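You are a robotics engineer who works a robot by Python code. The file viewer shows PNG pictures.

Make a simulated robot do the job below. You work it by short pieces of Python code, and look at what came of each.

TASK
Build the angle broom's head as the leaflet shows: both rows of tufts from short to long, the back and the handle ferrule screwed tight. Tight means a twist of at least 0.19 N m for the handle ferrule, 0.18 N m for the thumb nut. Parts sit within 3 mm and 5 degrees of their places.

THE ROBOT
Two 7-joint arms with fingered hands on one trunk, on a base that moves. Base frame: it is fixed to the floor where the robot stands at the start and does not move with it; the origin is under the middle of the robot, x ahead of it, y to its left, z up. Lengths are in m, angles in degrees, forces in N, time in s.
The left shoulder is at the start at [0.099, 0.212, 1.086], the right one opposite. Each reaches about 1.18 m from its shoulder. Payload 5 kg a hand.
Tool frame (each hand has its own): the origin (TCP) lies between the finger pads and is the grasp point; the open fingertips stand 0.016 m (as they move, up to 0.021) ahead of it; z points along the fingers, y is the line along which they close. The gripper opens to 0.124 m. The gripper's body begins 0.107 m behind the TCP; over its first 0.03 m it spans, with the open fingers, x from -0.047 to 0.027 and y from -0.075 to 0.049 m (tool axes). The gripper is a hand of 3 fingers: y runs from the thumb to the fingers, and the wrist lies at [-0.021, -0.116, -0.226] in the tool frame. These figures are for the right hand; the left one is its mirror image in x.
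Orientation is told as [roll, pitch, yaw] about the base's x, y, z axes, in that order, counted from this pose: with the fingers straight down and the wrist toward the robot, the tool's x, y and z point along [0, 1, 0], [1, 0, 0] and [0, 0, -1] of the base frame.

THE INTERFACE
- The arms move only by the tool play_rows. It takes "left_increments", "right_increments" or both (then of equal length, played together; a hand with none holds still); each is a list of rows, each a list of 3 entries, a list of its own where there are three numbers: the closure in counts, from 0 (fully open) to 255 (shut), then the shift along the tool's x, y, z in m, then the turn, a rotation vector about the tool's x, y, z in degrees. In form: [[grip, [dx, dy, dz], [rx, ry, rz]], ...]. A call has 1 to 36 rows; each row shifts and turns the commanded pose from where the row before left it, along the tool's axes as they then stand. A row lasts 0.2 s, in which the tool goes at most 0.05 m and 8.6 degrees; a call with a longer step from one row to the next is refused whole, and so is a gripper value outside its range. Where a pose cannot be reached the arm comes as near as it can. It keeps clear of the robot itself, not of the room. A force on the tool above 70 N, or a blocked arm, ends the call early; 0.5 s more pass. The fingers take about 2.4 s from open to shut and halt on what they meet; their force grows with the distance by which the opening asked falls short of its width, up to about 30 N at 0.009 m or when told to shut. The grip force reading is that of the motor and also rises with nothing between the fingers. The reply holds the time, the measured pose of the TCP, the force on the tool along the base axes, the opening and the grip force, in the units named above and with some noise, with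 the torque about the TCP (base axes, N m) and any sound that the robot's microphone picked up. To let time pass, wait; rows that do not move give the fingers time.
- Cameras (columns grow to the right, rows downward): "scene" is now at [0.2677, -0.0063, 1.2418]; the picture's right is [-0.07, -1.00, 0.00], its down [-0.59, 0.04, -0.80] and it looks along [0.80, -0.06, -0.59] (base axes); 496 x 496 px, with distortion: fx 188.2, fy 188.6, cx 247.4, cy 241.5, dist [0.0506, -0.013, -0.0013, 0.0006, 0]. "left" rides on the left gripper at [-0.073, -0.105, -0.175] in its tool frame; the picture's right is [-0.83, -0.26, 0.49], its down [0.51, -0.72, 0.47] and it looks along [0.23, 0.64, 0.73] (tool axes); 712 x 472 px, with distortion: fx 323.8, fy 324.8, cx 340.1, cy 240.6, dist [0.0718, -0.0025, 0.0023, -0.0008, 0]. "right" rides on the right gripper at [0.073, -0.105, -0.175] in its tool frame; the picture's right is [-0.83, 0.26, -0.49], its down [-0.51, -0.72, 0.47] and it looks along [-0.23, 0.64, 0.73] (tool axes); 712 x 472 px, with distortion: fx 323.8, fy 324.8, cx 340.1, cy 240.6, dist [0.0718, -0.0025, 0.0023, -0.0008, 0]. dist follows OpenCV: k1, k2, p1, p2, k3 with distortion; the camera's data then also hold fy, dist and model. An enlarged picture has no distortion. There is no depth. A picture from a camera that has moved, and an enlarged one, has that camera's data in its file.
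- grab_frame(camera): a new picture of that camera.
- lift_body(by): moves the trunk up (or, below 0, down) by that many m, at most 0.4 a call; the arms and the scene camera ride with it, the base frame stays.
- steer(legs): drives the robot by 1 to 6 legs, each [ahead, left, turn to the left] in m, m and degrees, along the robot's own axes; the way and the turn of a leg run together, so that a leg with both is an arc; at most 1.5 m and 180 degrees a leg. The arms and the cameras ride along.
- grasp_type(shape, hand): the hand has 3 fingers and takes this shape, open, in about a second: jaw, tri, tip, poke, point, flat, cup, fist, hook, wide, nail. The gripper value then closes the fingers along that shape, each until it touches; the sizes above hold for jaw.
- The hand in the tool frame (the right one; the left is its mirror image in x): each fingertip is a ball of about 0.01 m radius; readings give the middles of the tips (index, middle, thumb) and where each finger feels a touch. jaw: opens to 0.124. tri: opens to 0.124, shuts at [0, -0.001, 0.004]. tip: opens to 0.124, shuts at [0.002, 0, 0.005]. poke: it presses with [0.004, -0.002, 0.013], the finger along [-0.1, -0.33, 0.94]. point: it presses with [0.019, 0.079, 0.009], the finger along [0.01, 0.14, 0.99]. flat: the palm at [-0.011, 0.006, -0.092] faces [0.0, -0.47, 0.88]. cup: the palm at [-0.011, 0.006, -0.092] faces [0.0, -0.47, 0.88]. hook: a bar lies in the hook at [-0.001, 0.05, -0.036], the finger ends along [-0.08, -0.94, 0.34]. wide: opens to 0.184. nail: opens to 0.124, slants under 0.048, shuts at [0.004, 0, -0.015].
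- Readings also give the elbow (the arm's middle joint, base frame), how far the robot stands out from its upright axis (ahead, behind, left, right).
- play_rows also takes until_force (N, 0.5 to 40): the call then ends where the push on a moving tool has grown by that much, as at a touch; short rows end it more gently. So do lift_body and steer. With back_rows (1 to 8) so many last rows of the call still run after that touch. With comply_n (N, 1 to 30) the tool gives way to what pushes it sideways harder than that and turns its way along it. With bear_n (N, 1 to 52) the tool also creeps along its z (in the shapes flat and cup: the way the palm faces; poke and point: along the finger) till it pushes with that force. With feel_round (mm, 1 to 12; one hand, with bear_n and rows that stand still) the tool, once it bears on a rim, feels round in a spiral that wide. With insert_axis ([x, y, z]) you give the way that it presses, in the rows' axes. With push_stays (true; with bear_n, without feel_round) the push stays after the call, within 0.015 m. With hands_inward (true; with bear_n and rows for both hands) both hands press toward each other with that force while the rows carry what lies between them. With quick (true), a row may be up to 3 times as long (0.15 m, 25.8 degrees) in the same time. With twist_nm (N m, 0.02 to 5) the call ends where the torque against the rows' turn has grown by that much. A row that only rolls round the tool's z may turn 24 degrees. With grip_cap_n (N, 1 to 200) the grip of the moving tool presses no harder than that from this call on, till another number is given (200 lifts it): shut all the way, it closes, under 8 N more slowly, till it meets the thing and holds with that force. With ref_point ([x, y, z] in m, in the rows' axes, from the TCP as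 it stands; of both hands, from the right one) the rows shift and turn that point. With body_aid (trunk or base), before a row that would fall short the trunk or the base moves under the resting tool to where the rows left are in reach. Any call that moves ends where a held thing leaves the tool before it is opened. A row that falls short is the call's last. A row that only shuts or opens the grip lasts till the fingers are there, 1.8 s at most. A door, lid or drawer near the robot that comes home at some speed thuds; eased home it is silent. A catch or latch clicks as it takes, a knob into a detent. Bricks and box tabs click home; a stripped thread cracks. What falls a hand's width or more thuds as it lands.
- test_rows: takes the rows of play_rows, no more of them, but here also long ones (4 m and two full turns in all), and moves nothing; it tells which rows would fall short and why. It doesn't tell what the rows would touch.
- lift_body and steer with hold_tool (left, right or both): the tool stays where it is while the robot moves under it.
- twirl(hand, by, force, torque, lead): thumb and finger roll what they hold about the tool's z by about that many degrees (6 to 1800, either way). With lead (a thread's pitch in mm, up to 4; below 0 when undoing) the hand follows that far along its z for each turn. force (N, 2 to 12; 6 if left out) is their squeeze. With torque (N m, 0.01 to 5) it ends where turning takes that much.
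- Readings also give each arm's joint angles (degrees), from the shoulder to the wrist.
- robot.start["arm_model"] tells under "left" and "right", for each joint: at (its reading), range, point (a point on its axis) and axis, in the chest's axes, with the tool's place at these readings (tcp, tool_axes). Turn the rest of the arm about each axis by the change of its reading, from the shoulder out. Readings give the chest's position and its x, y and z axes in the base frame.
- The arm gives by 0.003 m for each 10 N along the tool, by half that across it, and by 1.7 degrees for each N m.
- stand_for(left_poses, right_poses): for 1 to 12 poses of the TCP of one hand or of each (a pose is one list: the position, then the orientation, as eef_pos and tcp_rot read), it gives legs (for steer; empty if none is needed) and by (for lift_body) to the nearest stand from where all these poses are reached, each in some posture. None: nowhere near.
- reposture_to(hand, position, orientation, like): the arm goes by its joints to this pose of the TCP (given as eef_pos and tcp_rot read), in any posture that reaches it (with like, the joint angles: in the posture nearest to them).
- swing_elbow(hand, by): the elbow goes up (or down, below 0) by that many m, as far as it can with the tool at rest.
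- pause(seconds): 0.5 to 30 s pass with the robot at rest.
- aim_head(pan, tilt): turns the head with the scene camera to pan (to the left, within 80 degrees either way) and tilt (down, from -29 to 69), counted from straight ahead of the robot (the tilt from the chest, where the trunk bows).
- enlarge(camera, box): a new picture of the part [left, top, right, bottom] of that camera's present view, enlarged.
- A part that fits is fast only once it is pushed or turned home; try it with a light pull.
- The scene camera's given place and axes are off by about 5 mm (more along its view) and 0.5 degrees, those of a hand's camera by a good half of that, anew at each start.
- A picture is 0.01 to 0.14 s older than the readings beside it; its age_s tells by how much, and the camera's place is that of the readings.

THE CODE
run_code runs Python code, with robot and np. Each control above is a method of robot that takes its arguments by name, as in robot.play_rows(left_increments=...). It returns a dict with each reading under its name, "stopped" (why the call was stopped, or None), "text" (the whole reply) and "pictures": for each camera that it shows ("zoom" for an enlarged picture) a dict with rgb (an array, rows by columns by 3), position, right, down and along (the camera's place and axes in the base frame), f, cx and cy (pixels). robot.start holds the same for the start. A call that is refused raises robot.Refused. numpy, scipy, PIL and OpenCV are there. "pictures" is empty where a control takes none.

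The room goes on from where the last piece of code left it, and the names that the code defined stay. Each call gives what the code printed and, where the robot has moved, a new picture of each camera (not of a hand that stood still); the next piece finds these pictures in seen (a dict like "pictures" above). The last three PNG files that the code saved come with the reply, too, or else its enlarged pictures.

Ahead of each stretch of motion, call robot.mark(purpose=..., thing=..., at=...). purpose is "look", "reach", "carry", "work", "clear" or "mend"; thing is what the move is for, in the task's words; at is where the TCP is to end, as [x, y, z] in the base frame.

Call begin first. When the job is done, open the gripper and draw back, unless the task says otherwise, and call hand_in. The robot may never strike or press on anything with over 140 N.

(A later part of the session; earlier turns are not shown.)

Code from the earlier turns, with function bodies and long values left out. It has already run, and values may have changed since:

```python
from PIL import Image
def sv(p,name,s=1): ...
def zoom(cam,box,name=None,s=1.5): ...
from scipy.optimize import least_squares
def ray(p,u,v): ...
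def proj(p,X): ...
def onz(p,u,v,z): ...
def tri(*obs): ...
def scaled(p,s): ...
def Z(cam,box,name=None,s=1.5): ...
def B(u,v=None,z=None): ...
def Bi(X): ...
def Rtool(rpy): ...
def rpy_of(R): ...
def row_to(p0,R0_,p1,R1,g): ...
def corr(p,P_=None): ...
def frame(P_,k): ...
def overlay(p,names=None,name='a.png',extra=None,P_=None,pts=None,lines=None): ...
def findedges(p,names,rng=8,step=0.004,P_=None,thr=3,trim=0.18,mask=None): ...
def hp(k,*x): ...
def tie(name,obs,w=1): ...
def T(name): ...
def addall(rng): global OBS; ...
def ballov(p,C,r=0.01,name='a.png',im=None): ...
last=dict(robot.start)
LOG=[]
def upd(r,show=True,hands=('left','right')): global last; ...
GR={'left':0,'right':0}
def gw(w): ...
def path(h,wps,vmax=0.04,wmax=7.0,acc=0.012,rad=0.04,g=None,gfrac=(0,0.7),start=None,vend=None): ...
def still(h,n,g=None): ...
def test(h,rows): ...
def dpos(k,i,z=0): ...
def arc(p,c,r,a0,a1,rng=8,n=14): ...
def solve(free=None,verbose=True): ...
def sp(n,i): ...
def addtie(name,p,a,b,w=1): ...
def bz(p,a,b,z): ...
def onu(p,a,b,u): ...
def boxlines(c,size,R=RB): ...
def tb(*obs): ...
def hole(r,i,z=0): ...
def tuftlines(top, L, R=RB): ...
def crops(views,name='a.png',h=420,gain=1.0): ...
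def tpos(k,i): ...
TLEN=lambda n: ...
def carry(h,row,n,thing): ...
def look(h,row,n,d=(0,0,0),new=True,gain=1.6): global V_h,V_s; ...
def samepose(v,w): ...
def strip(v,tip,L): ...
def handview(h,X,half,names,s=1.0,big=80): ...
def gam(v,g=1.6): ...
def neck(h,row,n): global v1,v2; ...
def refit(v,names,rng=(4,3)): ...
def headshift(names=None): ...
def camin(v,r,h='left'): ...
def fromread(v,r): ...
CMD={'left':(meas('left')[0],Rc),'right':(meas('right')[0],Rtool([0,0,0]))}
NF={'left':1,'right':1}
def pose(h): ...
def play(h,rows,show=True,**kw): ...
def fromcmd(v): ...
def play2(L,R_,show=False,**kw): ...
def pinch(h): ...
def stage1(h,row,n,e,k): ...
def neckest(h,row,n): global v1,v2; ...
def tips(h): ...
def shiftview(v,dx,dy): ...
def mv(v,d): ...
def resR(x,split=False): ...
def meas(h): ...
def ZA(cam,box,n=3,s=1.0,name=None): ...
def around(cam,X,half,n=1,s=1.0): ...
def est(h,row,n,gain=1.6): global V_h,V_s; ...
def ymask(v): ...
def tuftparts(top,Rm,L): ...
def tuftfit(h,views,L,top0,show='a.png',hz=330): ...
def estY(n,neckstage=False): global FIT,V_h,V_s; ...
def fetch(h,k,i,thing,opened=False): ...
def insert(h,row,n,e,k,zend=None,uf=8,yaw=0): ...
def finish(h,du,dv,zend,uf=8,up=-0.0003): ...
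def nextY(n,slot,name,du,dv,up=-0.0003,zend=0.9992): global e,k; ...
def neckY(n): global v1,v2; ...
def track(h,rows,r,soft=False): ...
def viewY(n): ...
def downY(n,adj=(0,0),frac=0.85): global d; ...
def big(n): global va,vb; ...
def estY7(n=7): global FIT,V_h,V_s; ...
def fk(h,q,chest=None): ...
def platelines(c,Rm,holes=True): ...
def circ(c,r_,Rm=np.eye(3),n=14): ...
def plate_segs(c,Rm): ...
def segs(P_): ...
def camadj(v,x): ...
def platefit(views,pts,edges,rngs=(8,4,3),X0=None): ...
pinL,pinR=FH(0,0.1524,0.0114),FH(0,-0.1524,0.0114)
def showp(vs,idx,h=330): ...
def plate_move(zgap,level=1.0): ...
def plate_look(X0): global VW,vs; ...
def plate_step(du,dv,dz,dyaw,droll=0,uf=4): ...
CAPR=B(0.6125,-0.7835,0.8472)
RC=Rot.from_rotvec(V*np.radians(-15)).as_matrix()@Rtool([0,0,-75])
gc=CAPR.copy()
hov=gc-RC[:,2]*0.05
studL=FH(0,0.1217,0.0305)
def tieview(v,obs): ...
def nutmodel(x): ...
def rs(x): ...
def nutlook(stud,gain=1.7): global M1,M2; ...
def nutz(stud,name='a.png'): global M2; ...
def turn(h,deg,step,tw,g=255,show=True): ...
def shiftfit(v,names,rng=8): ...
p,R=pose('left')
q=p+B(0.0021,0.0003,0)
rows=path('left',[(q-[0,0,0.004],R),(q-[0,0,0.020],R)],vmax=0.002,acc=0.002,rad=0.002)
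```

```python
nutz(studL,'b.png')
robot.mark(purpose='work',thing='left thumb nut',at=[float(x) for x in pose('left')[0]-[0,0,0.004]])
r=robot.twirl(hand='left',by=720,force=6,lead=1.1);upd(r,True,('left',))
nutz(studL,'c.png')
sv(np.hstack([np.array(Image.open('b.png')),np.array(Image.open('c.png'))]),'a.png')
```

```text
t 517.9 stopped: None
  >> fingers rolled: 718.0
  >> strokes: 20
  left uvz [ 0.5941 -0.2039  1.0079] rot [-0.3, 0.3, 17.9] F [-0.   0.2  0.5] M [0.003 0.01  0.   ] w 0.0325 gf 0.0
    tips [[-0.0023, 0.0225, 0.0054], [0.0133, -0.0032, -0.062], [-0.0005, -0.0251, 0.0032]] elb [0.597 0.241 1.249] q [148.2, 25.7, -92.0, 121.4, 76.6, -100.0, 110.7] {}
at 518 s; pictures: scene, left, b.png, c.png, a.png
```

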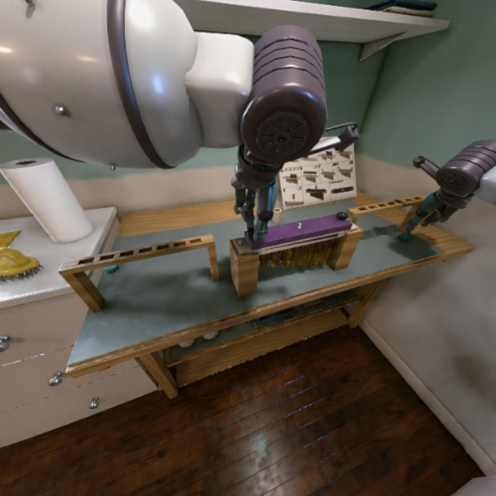

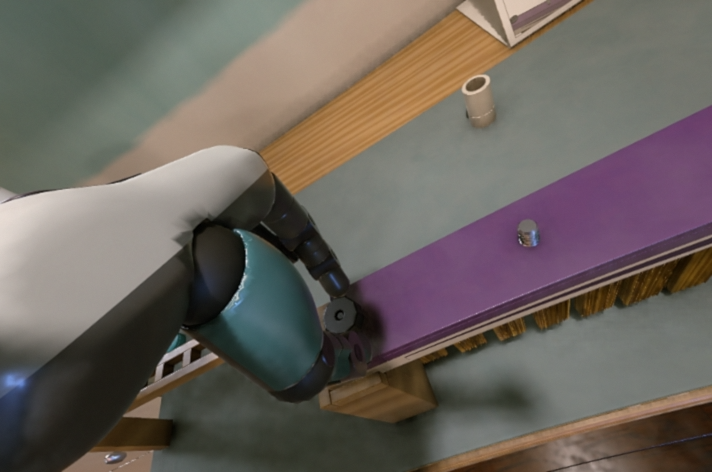

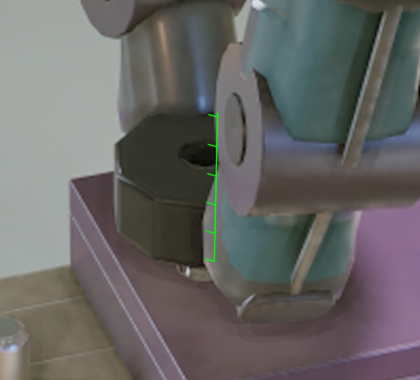

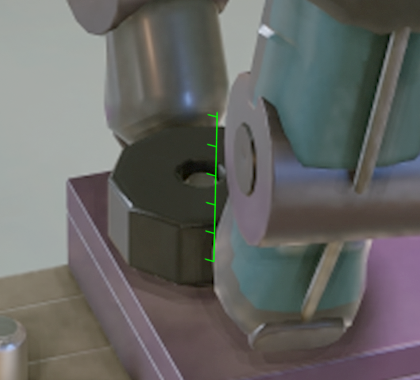

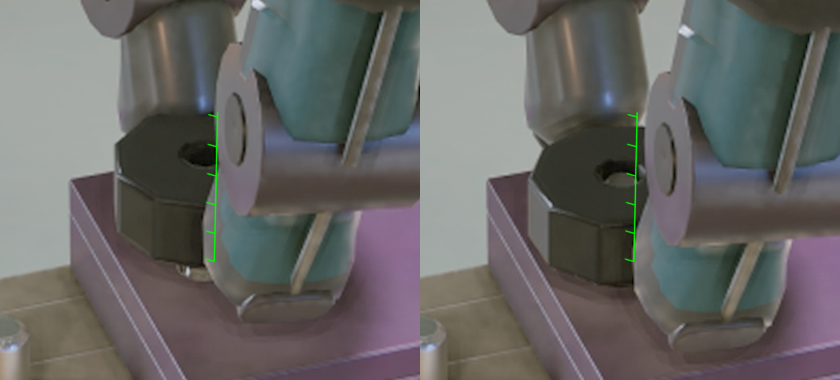

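```python
r=robot.twirl(hand='left',by=340,force=6,lead=1.3,torque=0.04);upd(r,True,('left',))
nutz(studL,'c.png')
sv(np.hstack([np.array(Image.open('b.png')),np.array(Image.open('c.png'))]),'a.png')
```

```text
t 533.0 stopped: the twist at the wrist rose to the torque asked for
  >> fingers rolled: 230.0
  >> strokes: 6
  >> stopped: the twist at the wrist rose to the torque asked for
  left uvz [ 0.5944 -0.2037  1.0068] rot [-0.3, 0.3, 17.9] F [0.5 0.2 0.3] M [ 0.026 -0.017  0.01 ] w 0.0219 gf 0.1
    tips [[-0.0087, 0.0217, 0.0062], [0.0123, -0.004, -0.0617], [0.0081, -0.0237, 0.0042]] elb [0.599 0.239 1.251] q [148.1, 25.6, -92.0, 121.4, 76.5, -100.0, 110.7] {'left_mean force': [0.19, 0.07, 0.24]}
at 533 s; pictures: scene, left, c.png, a.png
```

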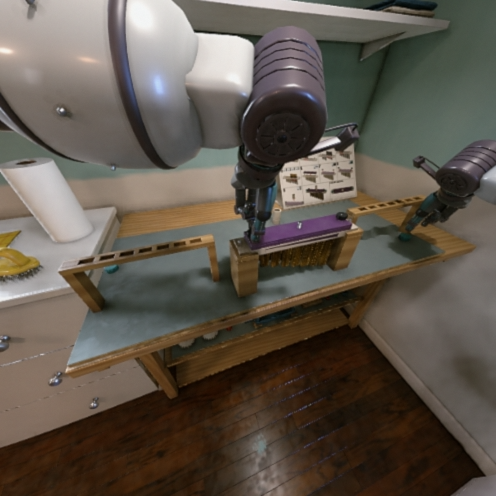

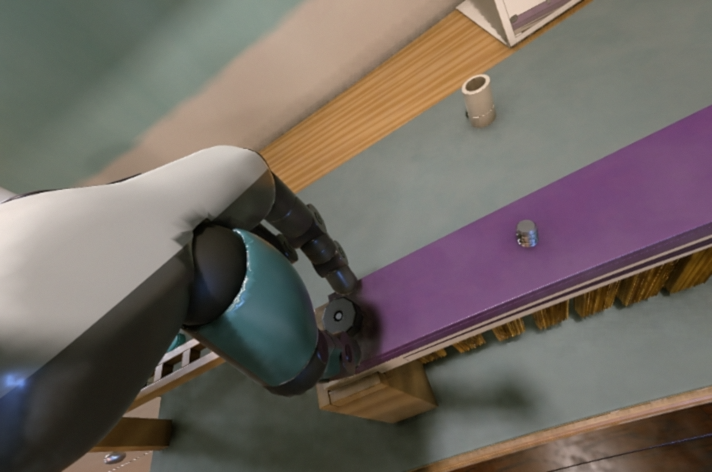

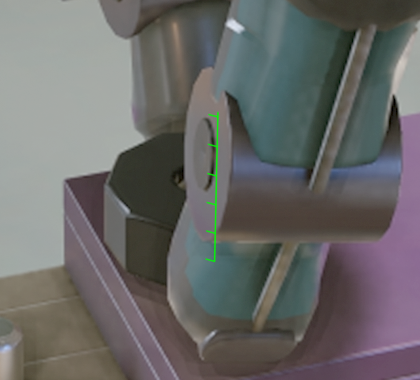

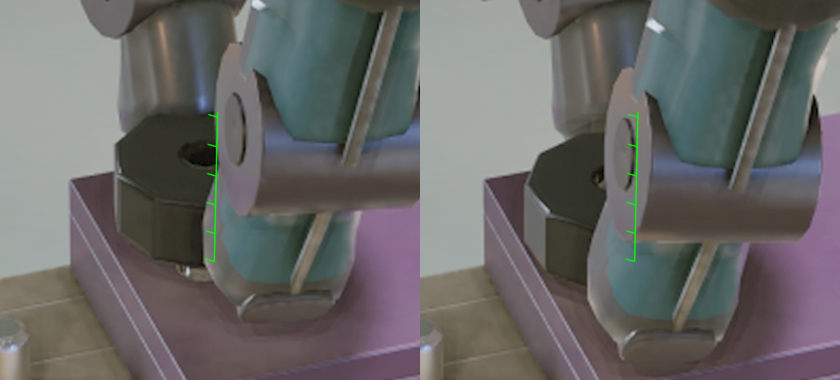

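```python
CMD['left']=(CMD['left'][0]*0.5+0.5*np.r_[meas('left')[0][:2],CMD['left'][0][2]],CMD['left'][1]);CMD['left'][0][2]=1.007;GR['left']=gw(0.03);NF['left']=2
p,R=pose('left');R45=Rtool([0,0,42]);q=p+[0,0,0.022]
robot.mark(purpose='reach',thing='left thumb nut',at=[float(x) for x in p])
rows=[[gw(0.038),[0,0,0],[0,0,0]]];GR['left']=gw(0.038)
rows+=path('left',[(p+[0,0,0.012],R),(q,R45)],vmax=0.008,wmax=7,acc=0.004,rad=0.008,g=gw(0.07),gfrac=(0,1))
print(len(rows),test('left',rows))
r=play('left',rows,show=False)
r=robot.grasp_type(shape='tri',hand='left');upd(r,True,('left',));GR['left']=0
N1=around('left',studL,50,n=3,s=1.3)
LL=circ(studL+[0,0,0.0005],0.013)+circ(studL,0.003)+circ(pinL,0.004)
sv(overlay(gam(N1,1.7),['HL','HB','pL','pB','pF','HF'],None,lines=LL),'a.png')
```

```text
7 every row is in reach
left fingertips at the last pose, as now bent (base frame): [[0.648, -0.032, 1.023], [0.616, -0.036, 1.088], [0.606, -0.055, 1.025]]
t 536.3 stopped: None
  left uvz [ 0.5954 -0.203   1.029 ] rot [-0.1, 0.1, 41.4] F [ 0.4 -0.5  0.6] M [ 0.019 -0.005  0.   ] w 0.1215 gf 0.1
    tips [[-0.0118, 0.0695, 0.0053], [0.0131, 0.0666, 0.0062], [0.0011, -0.0726, 0.0018]] elb [0.586 0.194 1.292] q [153.0, 19.7, -95.1, 114.9, 87.3, -108.9, 131.1] {}
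at 536 s; pictures: scene, left, a.png
```

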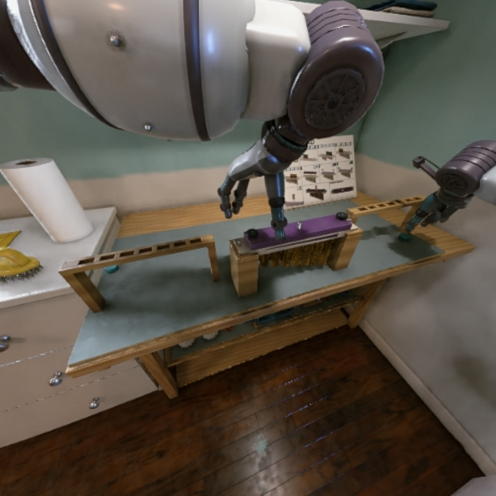

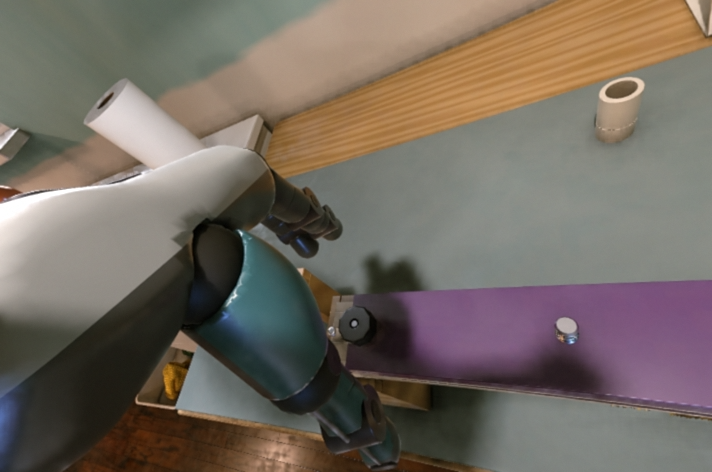

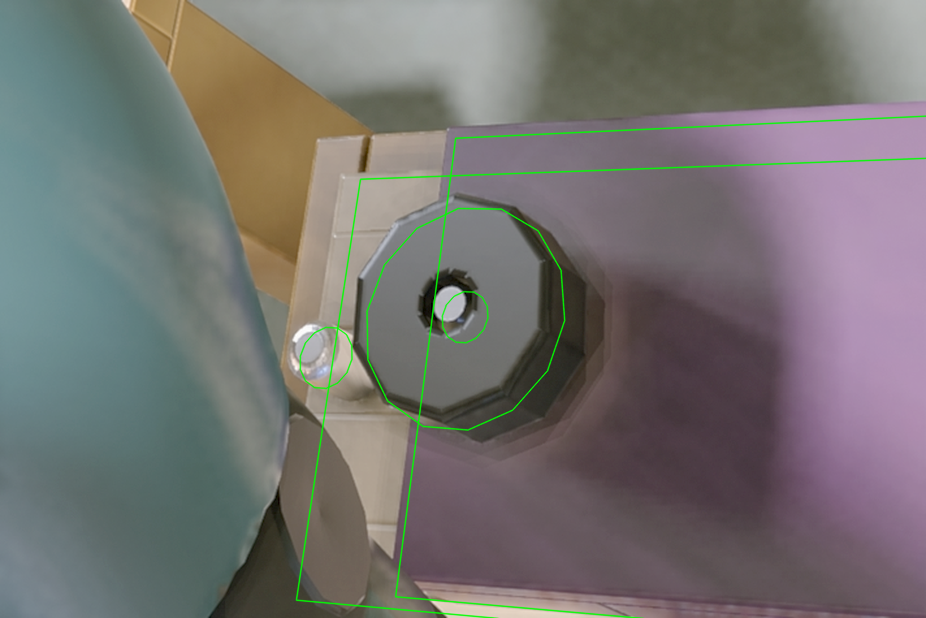

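```python
p,R=pose('left');X=onz(corr(N1),449,302,1.0037);print(Bi(X),Bi(p),R.T@(X-p))
tgt=X-R@np.array([0.0008,0.0006,0]);tgt[2]=1.006
rows=path('left',[(tgt+[0,0,0.010],R),(tgt,R)],vmax=0.0035,acc=0.003,rad=0.006,g=gw(0.036),gfrac=(0,1))
print(len(rows),test('left',rows))
r=play('left',rows+still('left',2,gw(0.036)),until_force=4,show=False,grip_cap_n=18);print(r['stopped'],r.get('left_touch'),r['left_wrist_force'],Bi(r['left_eef_pos']),r['left_grip_width'])
if not r['stopped']:
    robot.mark(purpose='work',thing='left thumb nut',at=[float(x) for x in tgt])
    r=play('left',still('left',5,255))
N1=around('left',studL,50,n=1,s=1.3)
N2=around('scene',studL,20,n=2,s=1.3)
crops([gam(N1,1.6),gam(N2,1.6)],'a.png',h=480)
```

```text
[ 0.5953 -0.2014  1.0037] [ 0.5961 -0.2022  1.029 ] [ 0.0011 -0.0003  0.0253]
8 every row is in reach
left fingertips at the last pose, as now bent (base frame): [[0.687, -0.005, 1.002], [0.67, 0.013, 1.001], [0.573, -0.091, 1.004]]
None None [-0.8, -0.2, 0.2] [ 0.5947 -0.2036  1.0067] 0.0376
t 540.6 stopped: None
  >> left joints allow a turn about the tool's z of: [290.0, -60.0]
  left uvz [ 0.5948 -0.2037  1.0064] rot [-0.1, 0.0, 41.4] F [-0.6 -0.  -0.6] M [ 0.024 -0.027  0.   ] w 0.018 gf 12.6
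    tips [[-0.0131, 0.015, 0.0044], [0.0134, 0.0189, 0.0043], [-0.0006, -0.0202, 0.0034]] elb [0.587 0.191 1.281] q [151.7, 19.5, -96.6, 116.0, 85.9, -107.8, 132.6] {'left_mean force': [0.41, 0.23, 0.36], 'left_touch': [[-0.0079, 0.0094, 0.0057], [0.0083, 0.0125, 0.0049], [0.0015, -0.0108, 0.0023]], "left joints allow a turn about the tool's z of": [290.0, -60.0]}
at 541 s; pictures: scene, left, a.png
```

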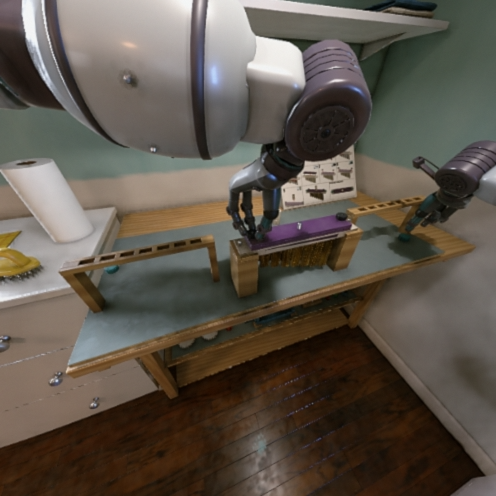

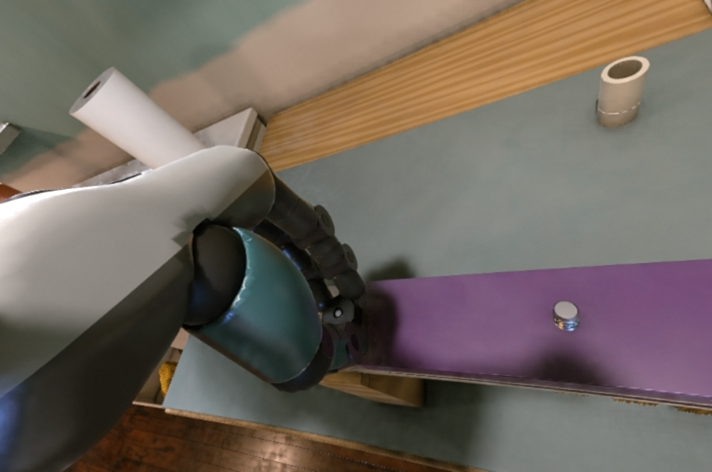

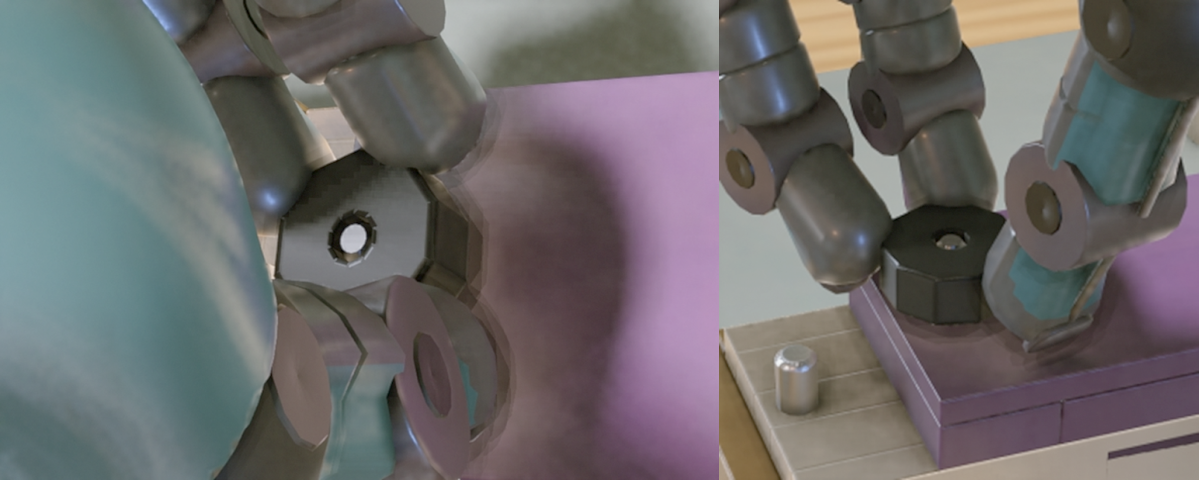

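```python
rows=[[255,[0,0,0.0004 if i<3 else 0],[0,0,4]] for i in range(22)]
y0=last['left_tcp_rot'][2]
r=play('left',rows+still('left',2,255),twist_nm=0.25)
o=[r['left_moment']]
for i in range(2):
    r=robot.pause(seconds=0.5);upd(r,False);o.append(r['left_moment'])
print(np.array(o),r['left_wrist_force'],r['left_touch'],y0-r['left_tcp_rot'][2])
N1=around('left',studL,50,n=1,s=1.3)
N2=around('scene',studL,20,n=2,s=1.3)
crops([gam(N1,1.6),gam(N2,1.6)],'a.png',h=480)
```

```text
t 545.1 stopped: stopped in row 11 (left hand): the torque grew by the amount asked; the commanded pose is now the measured one
  >> left joints allow a turn about the tool's z of: [250.0, -100.0]
  >> stopped in row 11 (left hand): the torque grew by the amount asked; the commanded pose is now the measured one
  left uvz [ 0.5927 -0.2051  1.005 ] rot [-0.2, 0.1, 1.2] F [-1.9 -0.5  0. ] M [ 0.026 -0.017  0.21 ] w 0.0148 gf 17.7
    tips [[-0.0128, 0.0133, 0.0045], [0.0137, 0.0177, 0.0048], [-0.0016, -0.0184, 0.0038]] elb [0.589 0.275 1.253] q [149.4, 29.8, -93.5, 124.2, 74.3, -88.8, 96.0] {'left_touch': [[-0.005, 0.0112, 0.0043], [0.0104, 0.0116, 0.0057], [0.0021, -0.0117, 0.0041]], "left joints allow a turn about the tool's z of": [250.0, -100.0]}
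[[ 0.03 -0.01  0.21]
 [ 0.03 -0.02  0.25]
 [ 0.01  0.02  0.21]] [-2.5, -3.4, -0.4] [[-0.0064, 0.0109, 0.0038], [0.0101, 0.0121, 0.0051], [0.0025, -0.0118, 0.0027]] 40.3
at 546 s; pictures: scene, left, a.png
```

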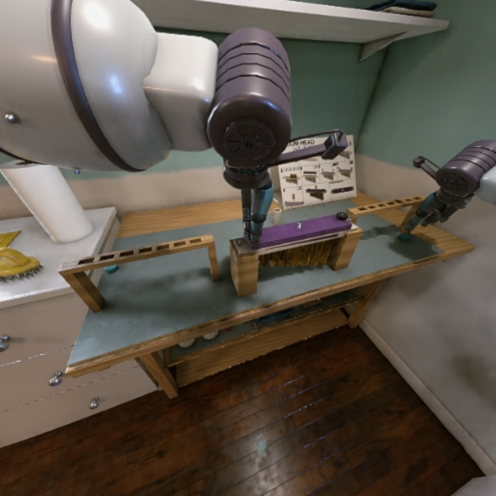

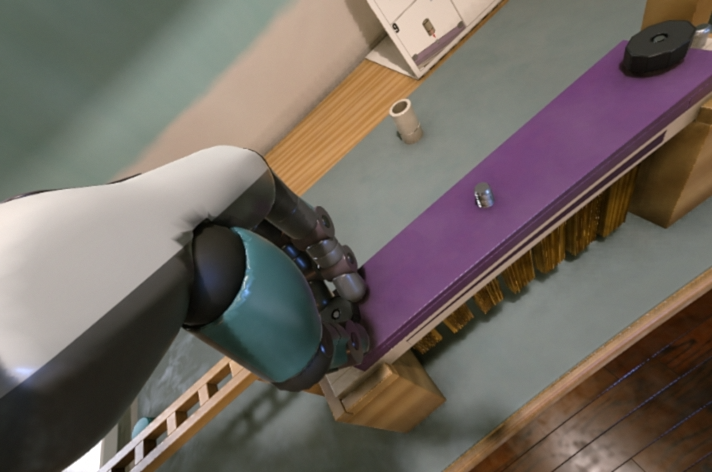

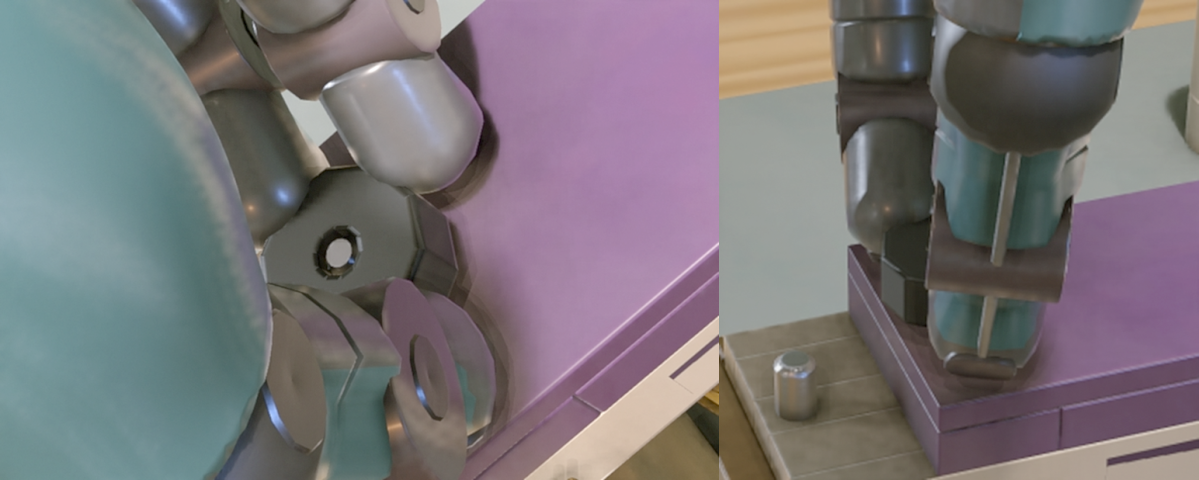

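```python
r=play('left',[[255,[0,0,0],[0,0,1.5]] for i in range(3)]+still('left',2,255),show=False)
o=[r['left_moment']]
for i in range(2):
    r=robot.pause(seconds=0.5);upd(r,False);o.append(r['left_moment'])
print(np.array(o),r['left_wrist_force'],r['left_touch'],y0-r['left_tcp_rot'][2])
R1=around('right',CAPR,45,n=3,s=1.3);sv(gam(R1,1.4),'a.png')
print(CAPR,Bi(CAPR),Bi(gc),Bi(hov),rpy_of(RC))
```

```text
[[-0.01 -0.01  0.25]
 [ 0.02 -0.04  0.28]
 [ 0.   -0.02  0.25]] [-3.5, -2.7, 1.5] [[-0.0061, 0.0111, 0.0045], [0.0091, 0.0126, 0.0046], [0.0019, -0.0115, 0.0034]] 44.6
[ 0.7944 -0.5983  0.8472] [ 0.6125 -0.7835  0.8472] [ 0.6125 -0.7835  0.85  ] [ 0.5996 -0.7835  0.8983] [ 15.   0. -75.]
at 548 s; pictures: scene, left, a.png
```

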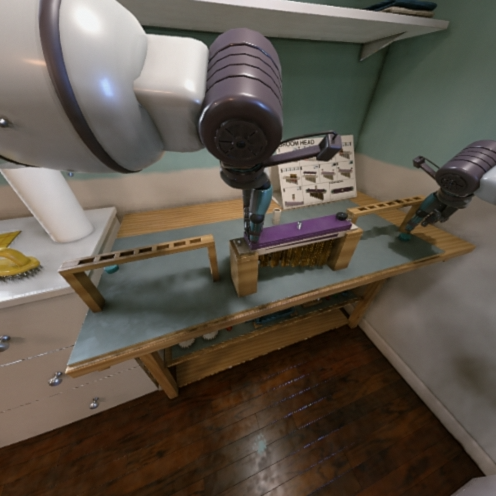

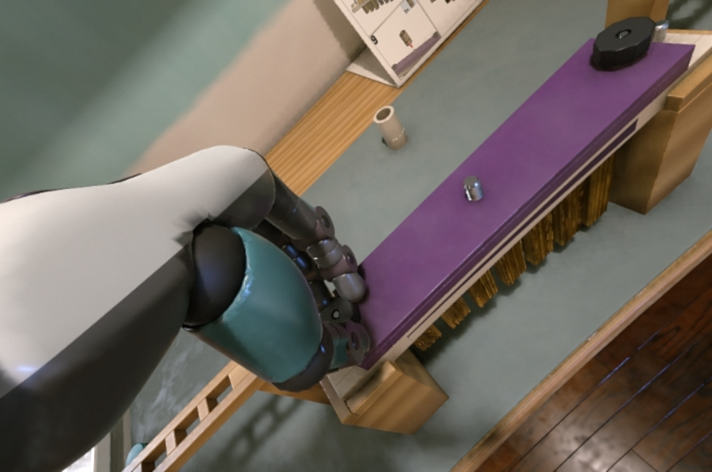

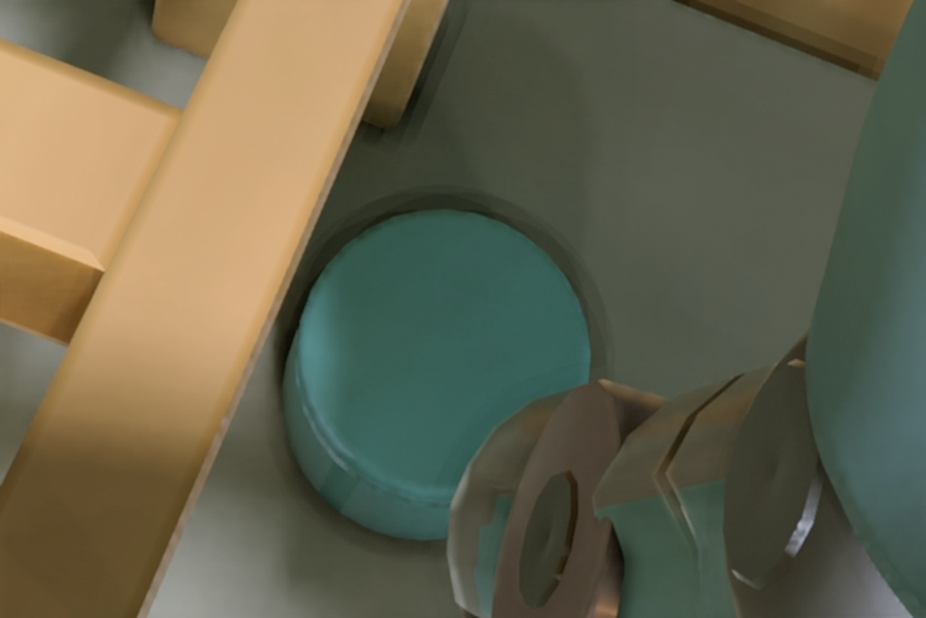

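```python
def fitcyl(v,top,bot,z0,x0):
    q=corr(v)
    def res(x):
        c=x[:2];r_=x[2];h=x[3]
        return np.array([np.linalg.norm(onz(q,a,b,z0+h)[:2]-c)-r_ for a,b in top]+[np.linalg.norm(onz(q,a,b,z0)[:2]-c)-r_ for a,b in bot])*1e3
    s=least_squares(res,x0,x_scale=1e-3);print('cyl',Bi(np.r_[s.x[:2],z0]),'r',s.x[2].round(4),'h',s.x[3].round(4),'res',np.abs(s.fun).max().round(2));return s.x
xc=fitcyl(R1,[(445,210),(590,355),(299,345),(345,468),(400,496),(440,503),(520,232),(570,290),(340,252)],[(284,395),(300,465),(340,513),(425,539)],0.8343+0.0005,np.r_[CAPR[:2],0.0155,0.016])
CL=B(0.774,0.167,0.85)
S1=around('scene',CL,14,n=3,s=1.0);S2=around('scene',CAPR,14,n=3,s=1.0)
c=np.r_[xc[:2],0.8343+xc[3]]
crops([overlay(gam(S1,1.4),[],None,lines=circ(CL,0.0155)),overlay(gam(S2,1.4),[],None,lines=circ(c,xc[2])+circ(c-[0,0,xc[3]],xc[2]))],'a.png',h=496)
```

```text
cyl [ 0.613  -0.7785  0.8348] r 0.0159 h 0.0128 res 0.36
at 548 s; pictures: a.png
```

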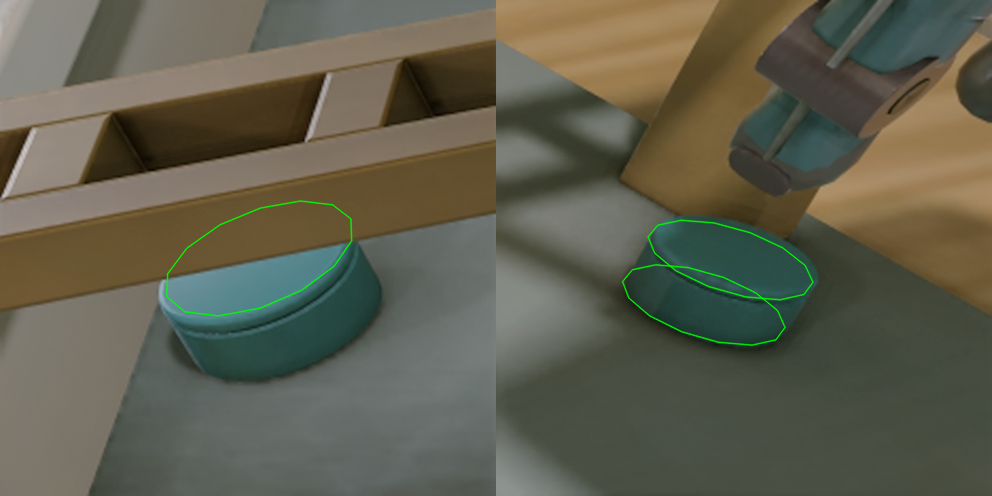

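```python
robot.mark(purpose='clear',thing='left thumb nut',at=[float(x) for x in pose('left')[0]+[0,0,0.05]])
r=play('left',still('left',1,gw(0.038)),show=False,grip_cap_n=10)
m,Rm=meas('left');CMD['left']=(m,Rm);NF['left']=1
print(Bi(m),r['left_wrist_force'],r.get('left_touch'))
CAPR=np.r_[xc[:2],0.8478];CL=B(0.774,0.167,0.8478)
RU=Rtool([0,0,15])
p,R=pose('left');hovC=np.r_[CL[:2],0.897]
robot.mark(purpose='reach',thing='teal caps',at=[float(x) for x in hovC])
L=path('left',[(p+[0,0,0.06],R),(B(0.775,0.06,1.06),RU),(hovC+B(0.004,0,0.10),RU),(hovC,RU)],vmax=0.04,acc=0.01,rad=[0.035,0.06,0.05],g=gw(0.07),gfrac=(0.25,0.9))
CREL_R=np.array([0.001,-0.0012,0.004])   # pinch point in the right tool
pr,Rr=pose('right');gc=CAPR-Rr@CREL_R;gc[2]=0.8512
Rr_=path('right',[(gc-Rr[:,2]*0.03,Rr),(gc-Rr[:,2]*0.008,Rr)],vmax=0.004,acc=0.003,rad=0.015,g=gw(0.046))
print(len(L),len(Rr_),Bi(gc),Bi(pr))
r=play2(L,Rr_,show=True)
r=robot.grasp_type(shape='tip',hand='left');upd(r,False);GR['left']=0
R1=around('right',CAPR,50,n=2,s=1.2);L1=around('left',CL,50,n=2,s=1.2)
pr,Rr=pose('right')
crops([overlay(gam(L1,1.4),[],None,lines=circ(CL,0.016)),overlay(gam(R1,1.4),[],None,lines=circ(CAPR,0.016))],'a.png',h=400)
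sv(gam(L1,1.4),'b.png');sv(gam(R1,1.4),'c.png')
```

```text
[ 0.5936 -0.2037  1.0048] [0.2, -0.4, 0.4] None
19 12 [ 0.611  -0.7797  0.8512] [ 0.5993 -0.7836  0.8982]
t 554.6 stopped: None
  >> left joints allow a turn about the tool's z of: [220.0, -110.0]
  >> right joints allow a turn about the tool's z of: [80.0, -250.0]
  left uvz [0.7796 0.1643 0.8967] rot [-0.3, 0.3, 14.3] F [ 0.2  0.  -0.2] M [-0.007  0.012  0.   ] w 0.0682 gf 0.2
    tips [[-0.0127, 0.0443, 0.0051], [0.0117, 0.0446, 0.0047], [-0.0005, -0.0454, 0.0033]] elb [0.437 0.565 1.116] q [139.2, 72.6, -99.9, 121.1, 61.1, -73.9, 67.3] {"left joints allow a turn about the tool's z of": [220.0, -110.0]}
  right uvz [ 0.6056 -0.7821  0.8583] rot [15.1, -0.3, -75.0] F [ 0.2 -0.4  0. ] M [0.012 0.007 0.03 ] w 0.043 gf 0.0
    tips [[0.0013, 0.0321, 0.0055], [-0.0135, -0.0033, -0.0571], [0.0, -0.034, 0.0034]] elb [ 0.087 -0.705  1.032] q [103.7, 72.5, -63.9, 99.1, 44.9, -88.4, 103.4] {"right joints allow a turn about the tool's z of": [80.0, -250.0]}
tracking reset (554.6, 'l', (6.6, -1.2, -0.3))
at 557 s; pictures: scene, right, left, a.png, b.png, c.png
```

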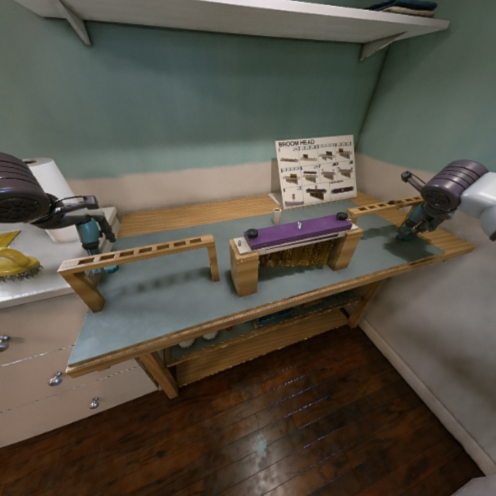

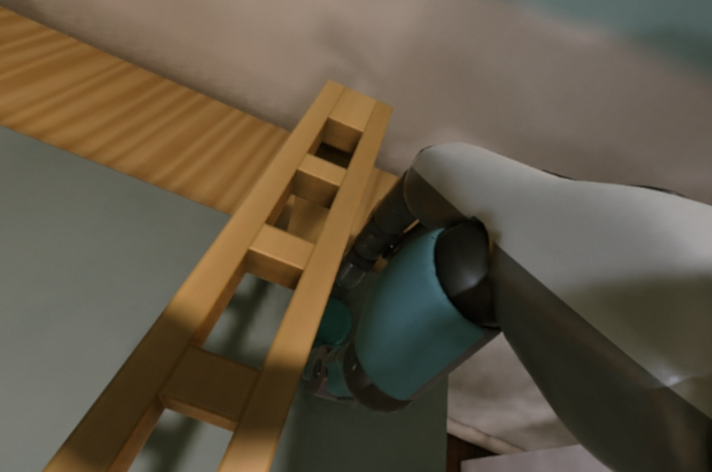

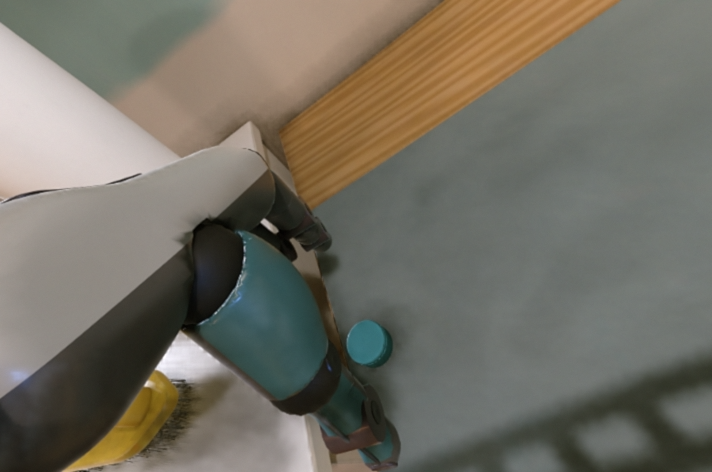

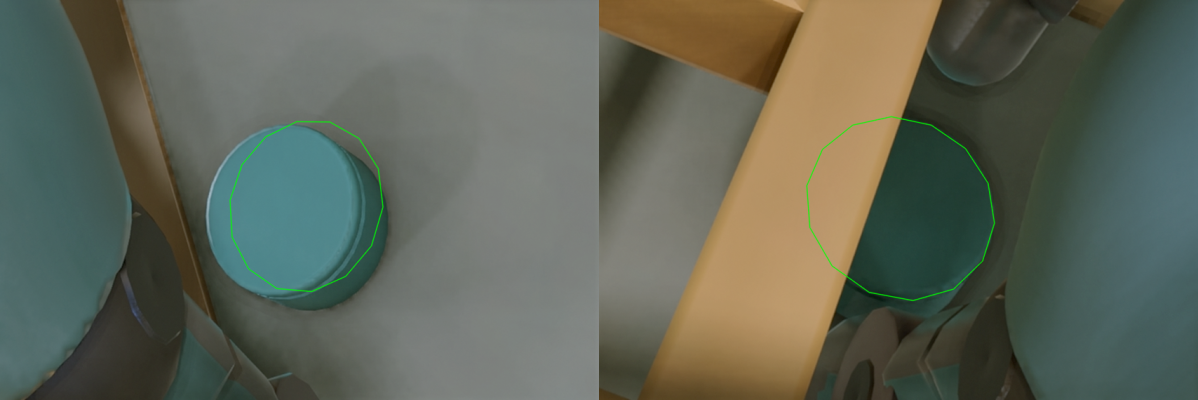

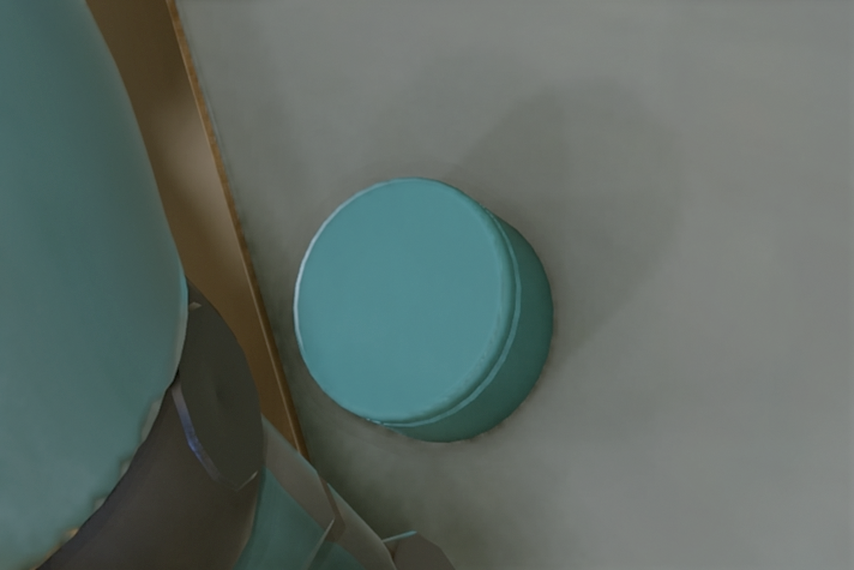

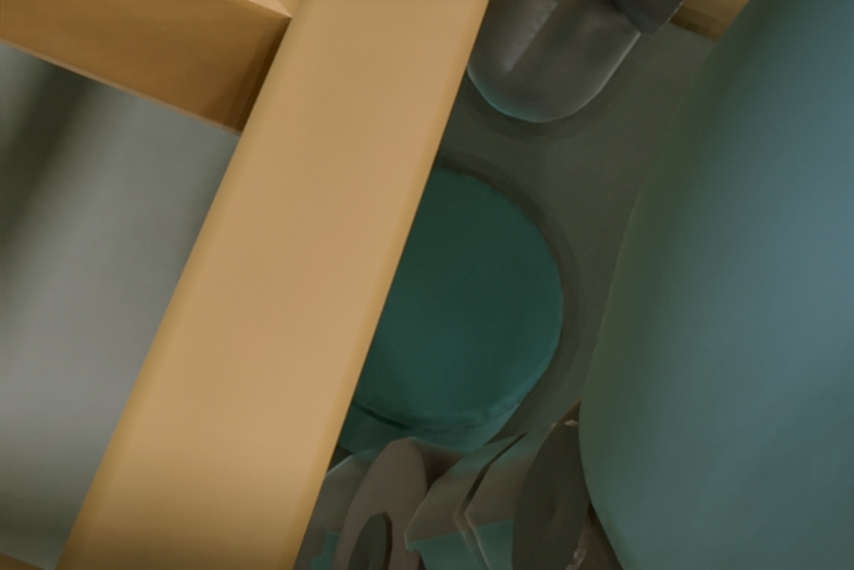

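```python
xl=fitcyl(L1,[(294,305),(310,250),(345,203),(405,178),(460,190),(515,290),(500,350),(466,395),(405,422),(330,392)],[(553,310),(540,372),(500,420),(445,442),(535,255)],0.8343+0.0003,np.r_[CL[:2],0.016,0.013])
CL=np.r_[xl[:2],0.8478]
p,R=pose('left');print(Bi(p),R.T@(CL-p),rpy_of(R))
CREL_L=np.array([-0.0005,-0.0015,0.004])
gl=CL-R@CREL_L;gl[2]=0.8505
robot.mark(purpose='reach',thing='teal caps',at=[float(x) for x in gl])
L=path('left',[(gl+[0,0,0.02],R),(gl+[0,0,0.005],R)],vmax=0.005,acc=0.003,rad=0.01,g=gw(0.046),gfrac=(0,0.95))
print(len(L),test('left',L))
r=play('left',L+still('left',2,gw(0.046)),until_force=3)
L1=around('left',CL,50,n=2,s=1.2)
p,R=pose('left');c=p+R@CREL_L;c[2]=0.8478
sv(overlay(gam(L1,1.4),[],None,lines=circ(c,0.016)),'a.png')
```

```text
cyl [0.7753 0.1716 0.8346] r 0.0161 h 0.013 res 0.43
[0.7806 0.1658 0.8967] [ 0.0057 -0.0053  0.0489] [ 0.  0. 15.]
10 every row is in reach
left fingertips at the last pose, as now bent (base frame): [[0.769, 0.381, 0.849], [0.697, 0.375, 0.911], [0.635, 0.347, 0.852]]
t 560.7 stopped: None
  >> left joints allow a turn about the tool's z of: [220.0, -110.0]
  left uvz [0.7766 0.1698 0.854 ] rot [-0.3, 0.2, 14.3] F [-1.5  0.6  0.1] M [-0.01   0.003  0.02 ] w 0.0473 gf 0.1
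    tips [[-0.0001, 0.0326, 0.0045], [0.0121, -0.005, -0.0573], [-0.0006, -0.0344, 0.0034]] elb [0.427 0.569 1.108] q [135.9, 73.7, -101.9, 121.9, 57.0, -70.6, 69.3] {'left_mean force': [0.0, 0.26, -0.25], "left joints allow a turn about the tool's z of": [220.0, -110.0]}
at 561 s; pictures: scene, left, a.png
```

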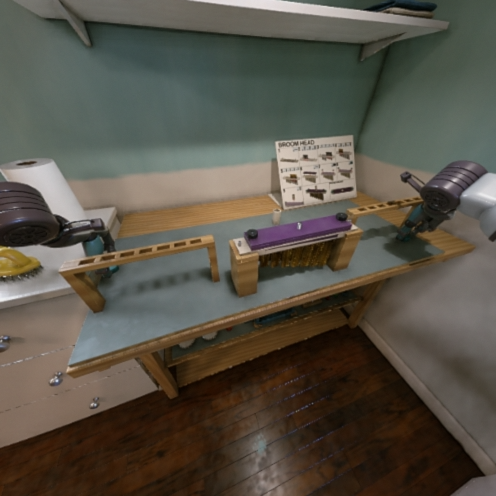

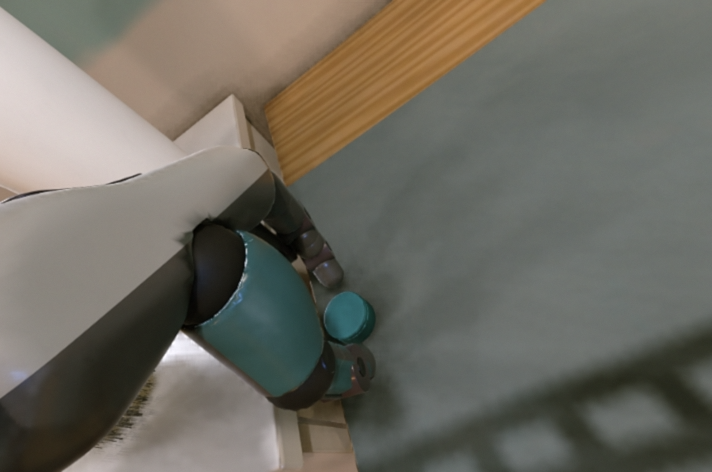

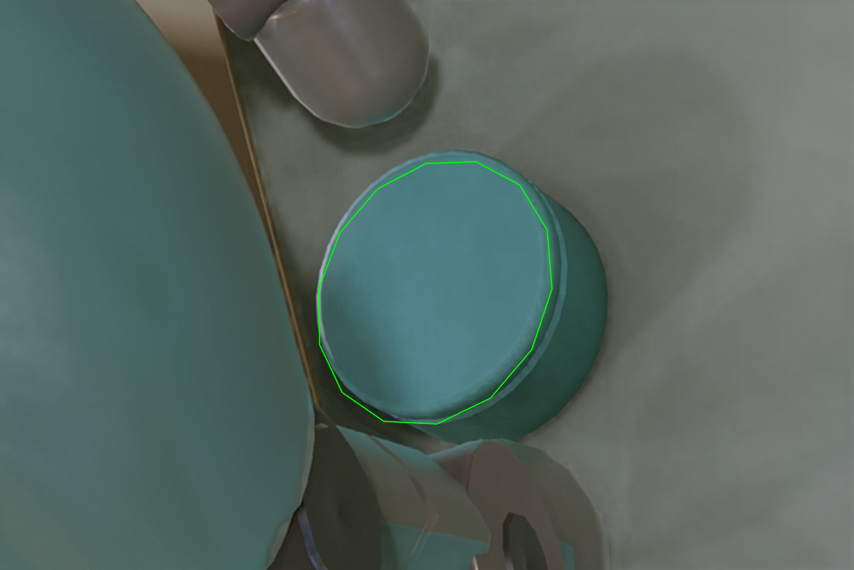

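```python
p,R=pose('left');pr,Rr=pose('right');print(Bi(p),Bi(pr),Bi(meas('right')[0]))
gl=p+R@np.array([-0.0004,0.0005,0.0042])
gr=pr+Rr@np.array([0,0,0.0078])
L=path('left',[(gl,R)],vmax=0.002,acc=0.002,g=gw(0.04));Rr_=path('right',[(gr,Rr)],vmax=0.002,acc=0.002,g=gw(0.04))
r=play2(L,Rr_,until_force=3,grip_cap_n=9);print(r['stopped'],[(Bi(r[h+'_eef_pos']),r[h+'_wrist_force'],r.get(h+'_touch')) for h in('left','right')])
if not r['stopped']:
    r=play2(still('left',5,255),still('right',5,255),show=True,grip_cap_n=9)
R1=around('right',CAPR,50,n=2,s=1.2);L1=around('left',CL,50,n=2,s=1.2);S2=around('scene',CAPR,14,n=3,s=1.0)
crops([gam(L1,1.4),gam(R1,1.6),gam(S2,1.6)],'a.png',h=360)
```

```text
[0.7768 0.1721 0.8555] [ 0.6086 -0.7797  0.859 ] [ 0.6065 -0.7794  0.8591]
None [(array([0.7767, 0.1693, 0.85  ]), [-0.5, -0.2, 0.2], None), (array([ 0.6089, -0.7821,  0.8501]), [0.3, -0.7, -0.1], None)]
t 564.2 stopped: None
  >> left joints allow a turn about the tool's z of: [220.0, -110.0]
  >> right joints allow a turn about the tool's z of: [90.0, -250.0]
  left uvz [0.7765 0.1692 0.8501] rot [-0.3, 0.2, 14.3] F [ 0.4 -0.2 -0.4] M [ 0.01  -0.003 -0.04 ] w 0.0269 gf 8.8
    tips [[-0.0017, 0.0236, 0.0049], [0.0129, -0.0038, -0.0715], [0.0001, -0.0236, 0.0036]] elb [0.426 0.569 1.106] q [135.5, 73.6, -101.9, 121.8, 56.6, -70.4, 69.5] {'left_mean force': [-0.1, -0.13, 0.04], 'left_touch': [[-0.0012, 0.0153, 0.0048], None, [0.0002, -0.0161, 0.0038]], "left joints allow a turn about the tool's z of": [220.0, -110.0]}
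  right uvz [ 0.6087 -0.7821  0.8501] rot [15.1, -0.3, -75.0] F [-0.3 -0.6 -0.1] M [0.037 0.021 0.05 ] w 0.026 gf 9.1
    tips [[0.0017, 0.0229, 0.0054], [-0.0121, -0.0037, -0.0717], [0.0, -0.0256, 0.0026]] elb [ 0.089 -0.706  1.028] q [103.0, 72.1, -64.1, 98.6, 44.5, -87.7, 103.8] {'right_mean force': [0.05, 0.01, -0.15], 'right_touch': [[0.0022, 0.015, 0.0051], None, [0.0007, -0.0167, 0.0038]], "right joints allow a turn about the tool's z of": [90.0, -250.0]}
at 564 s; pictures: scene, right, left, a.png
```

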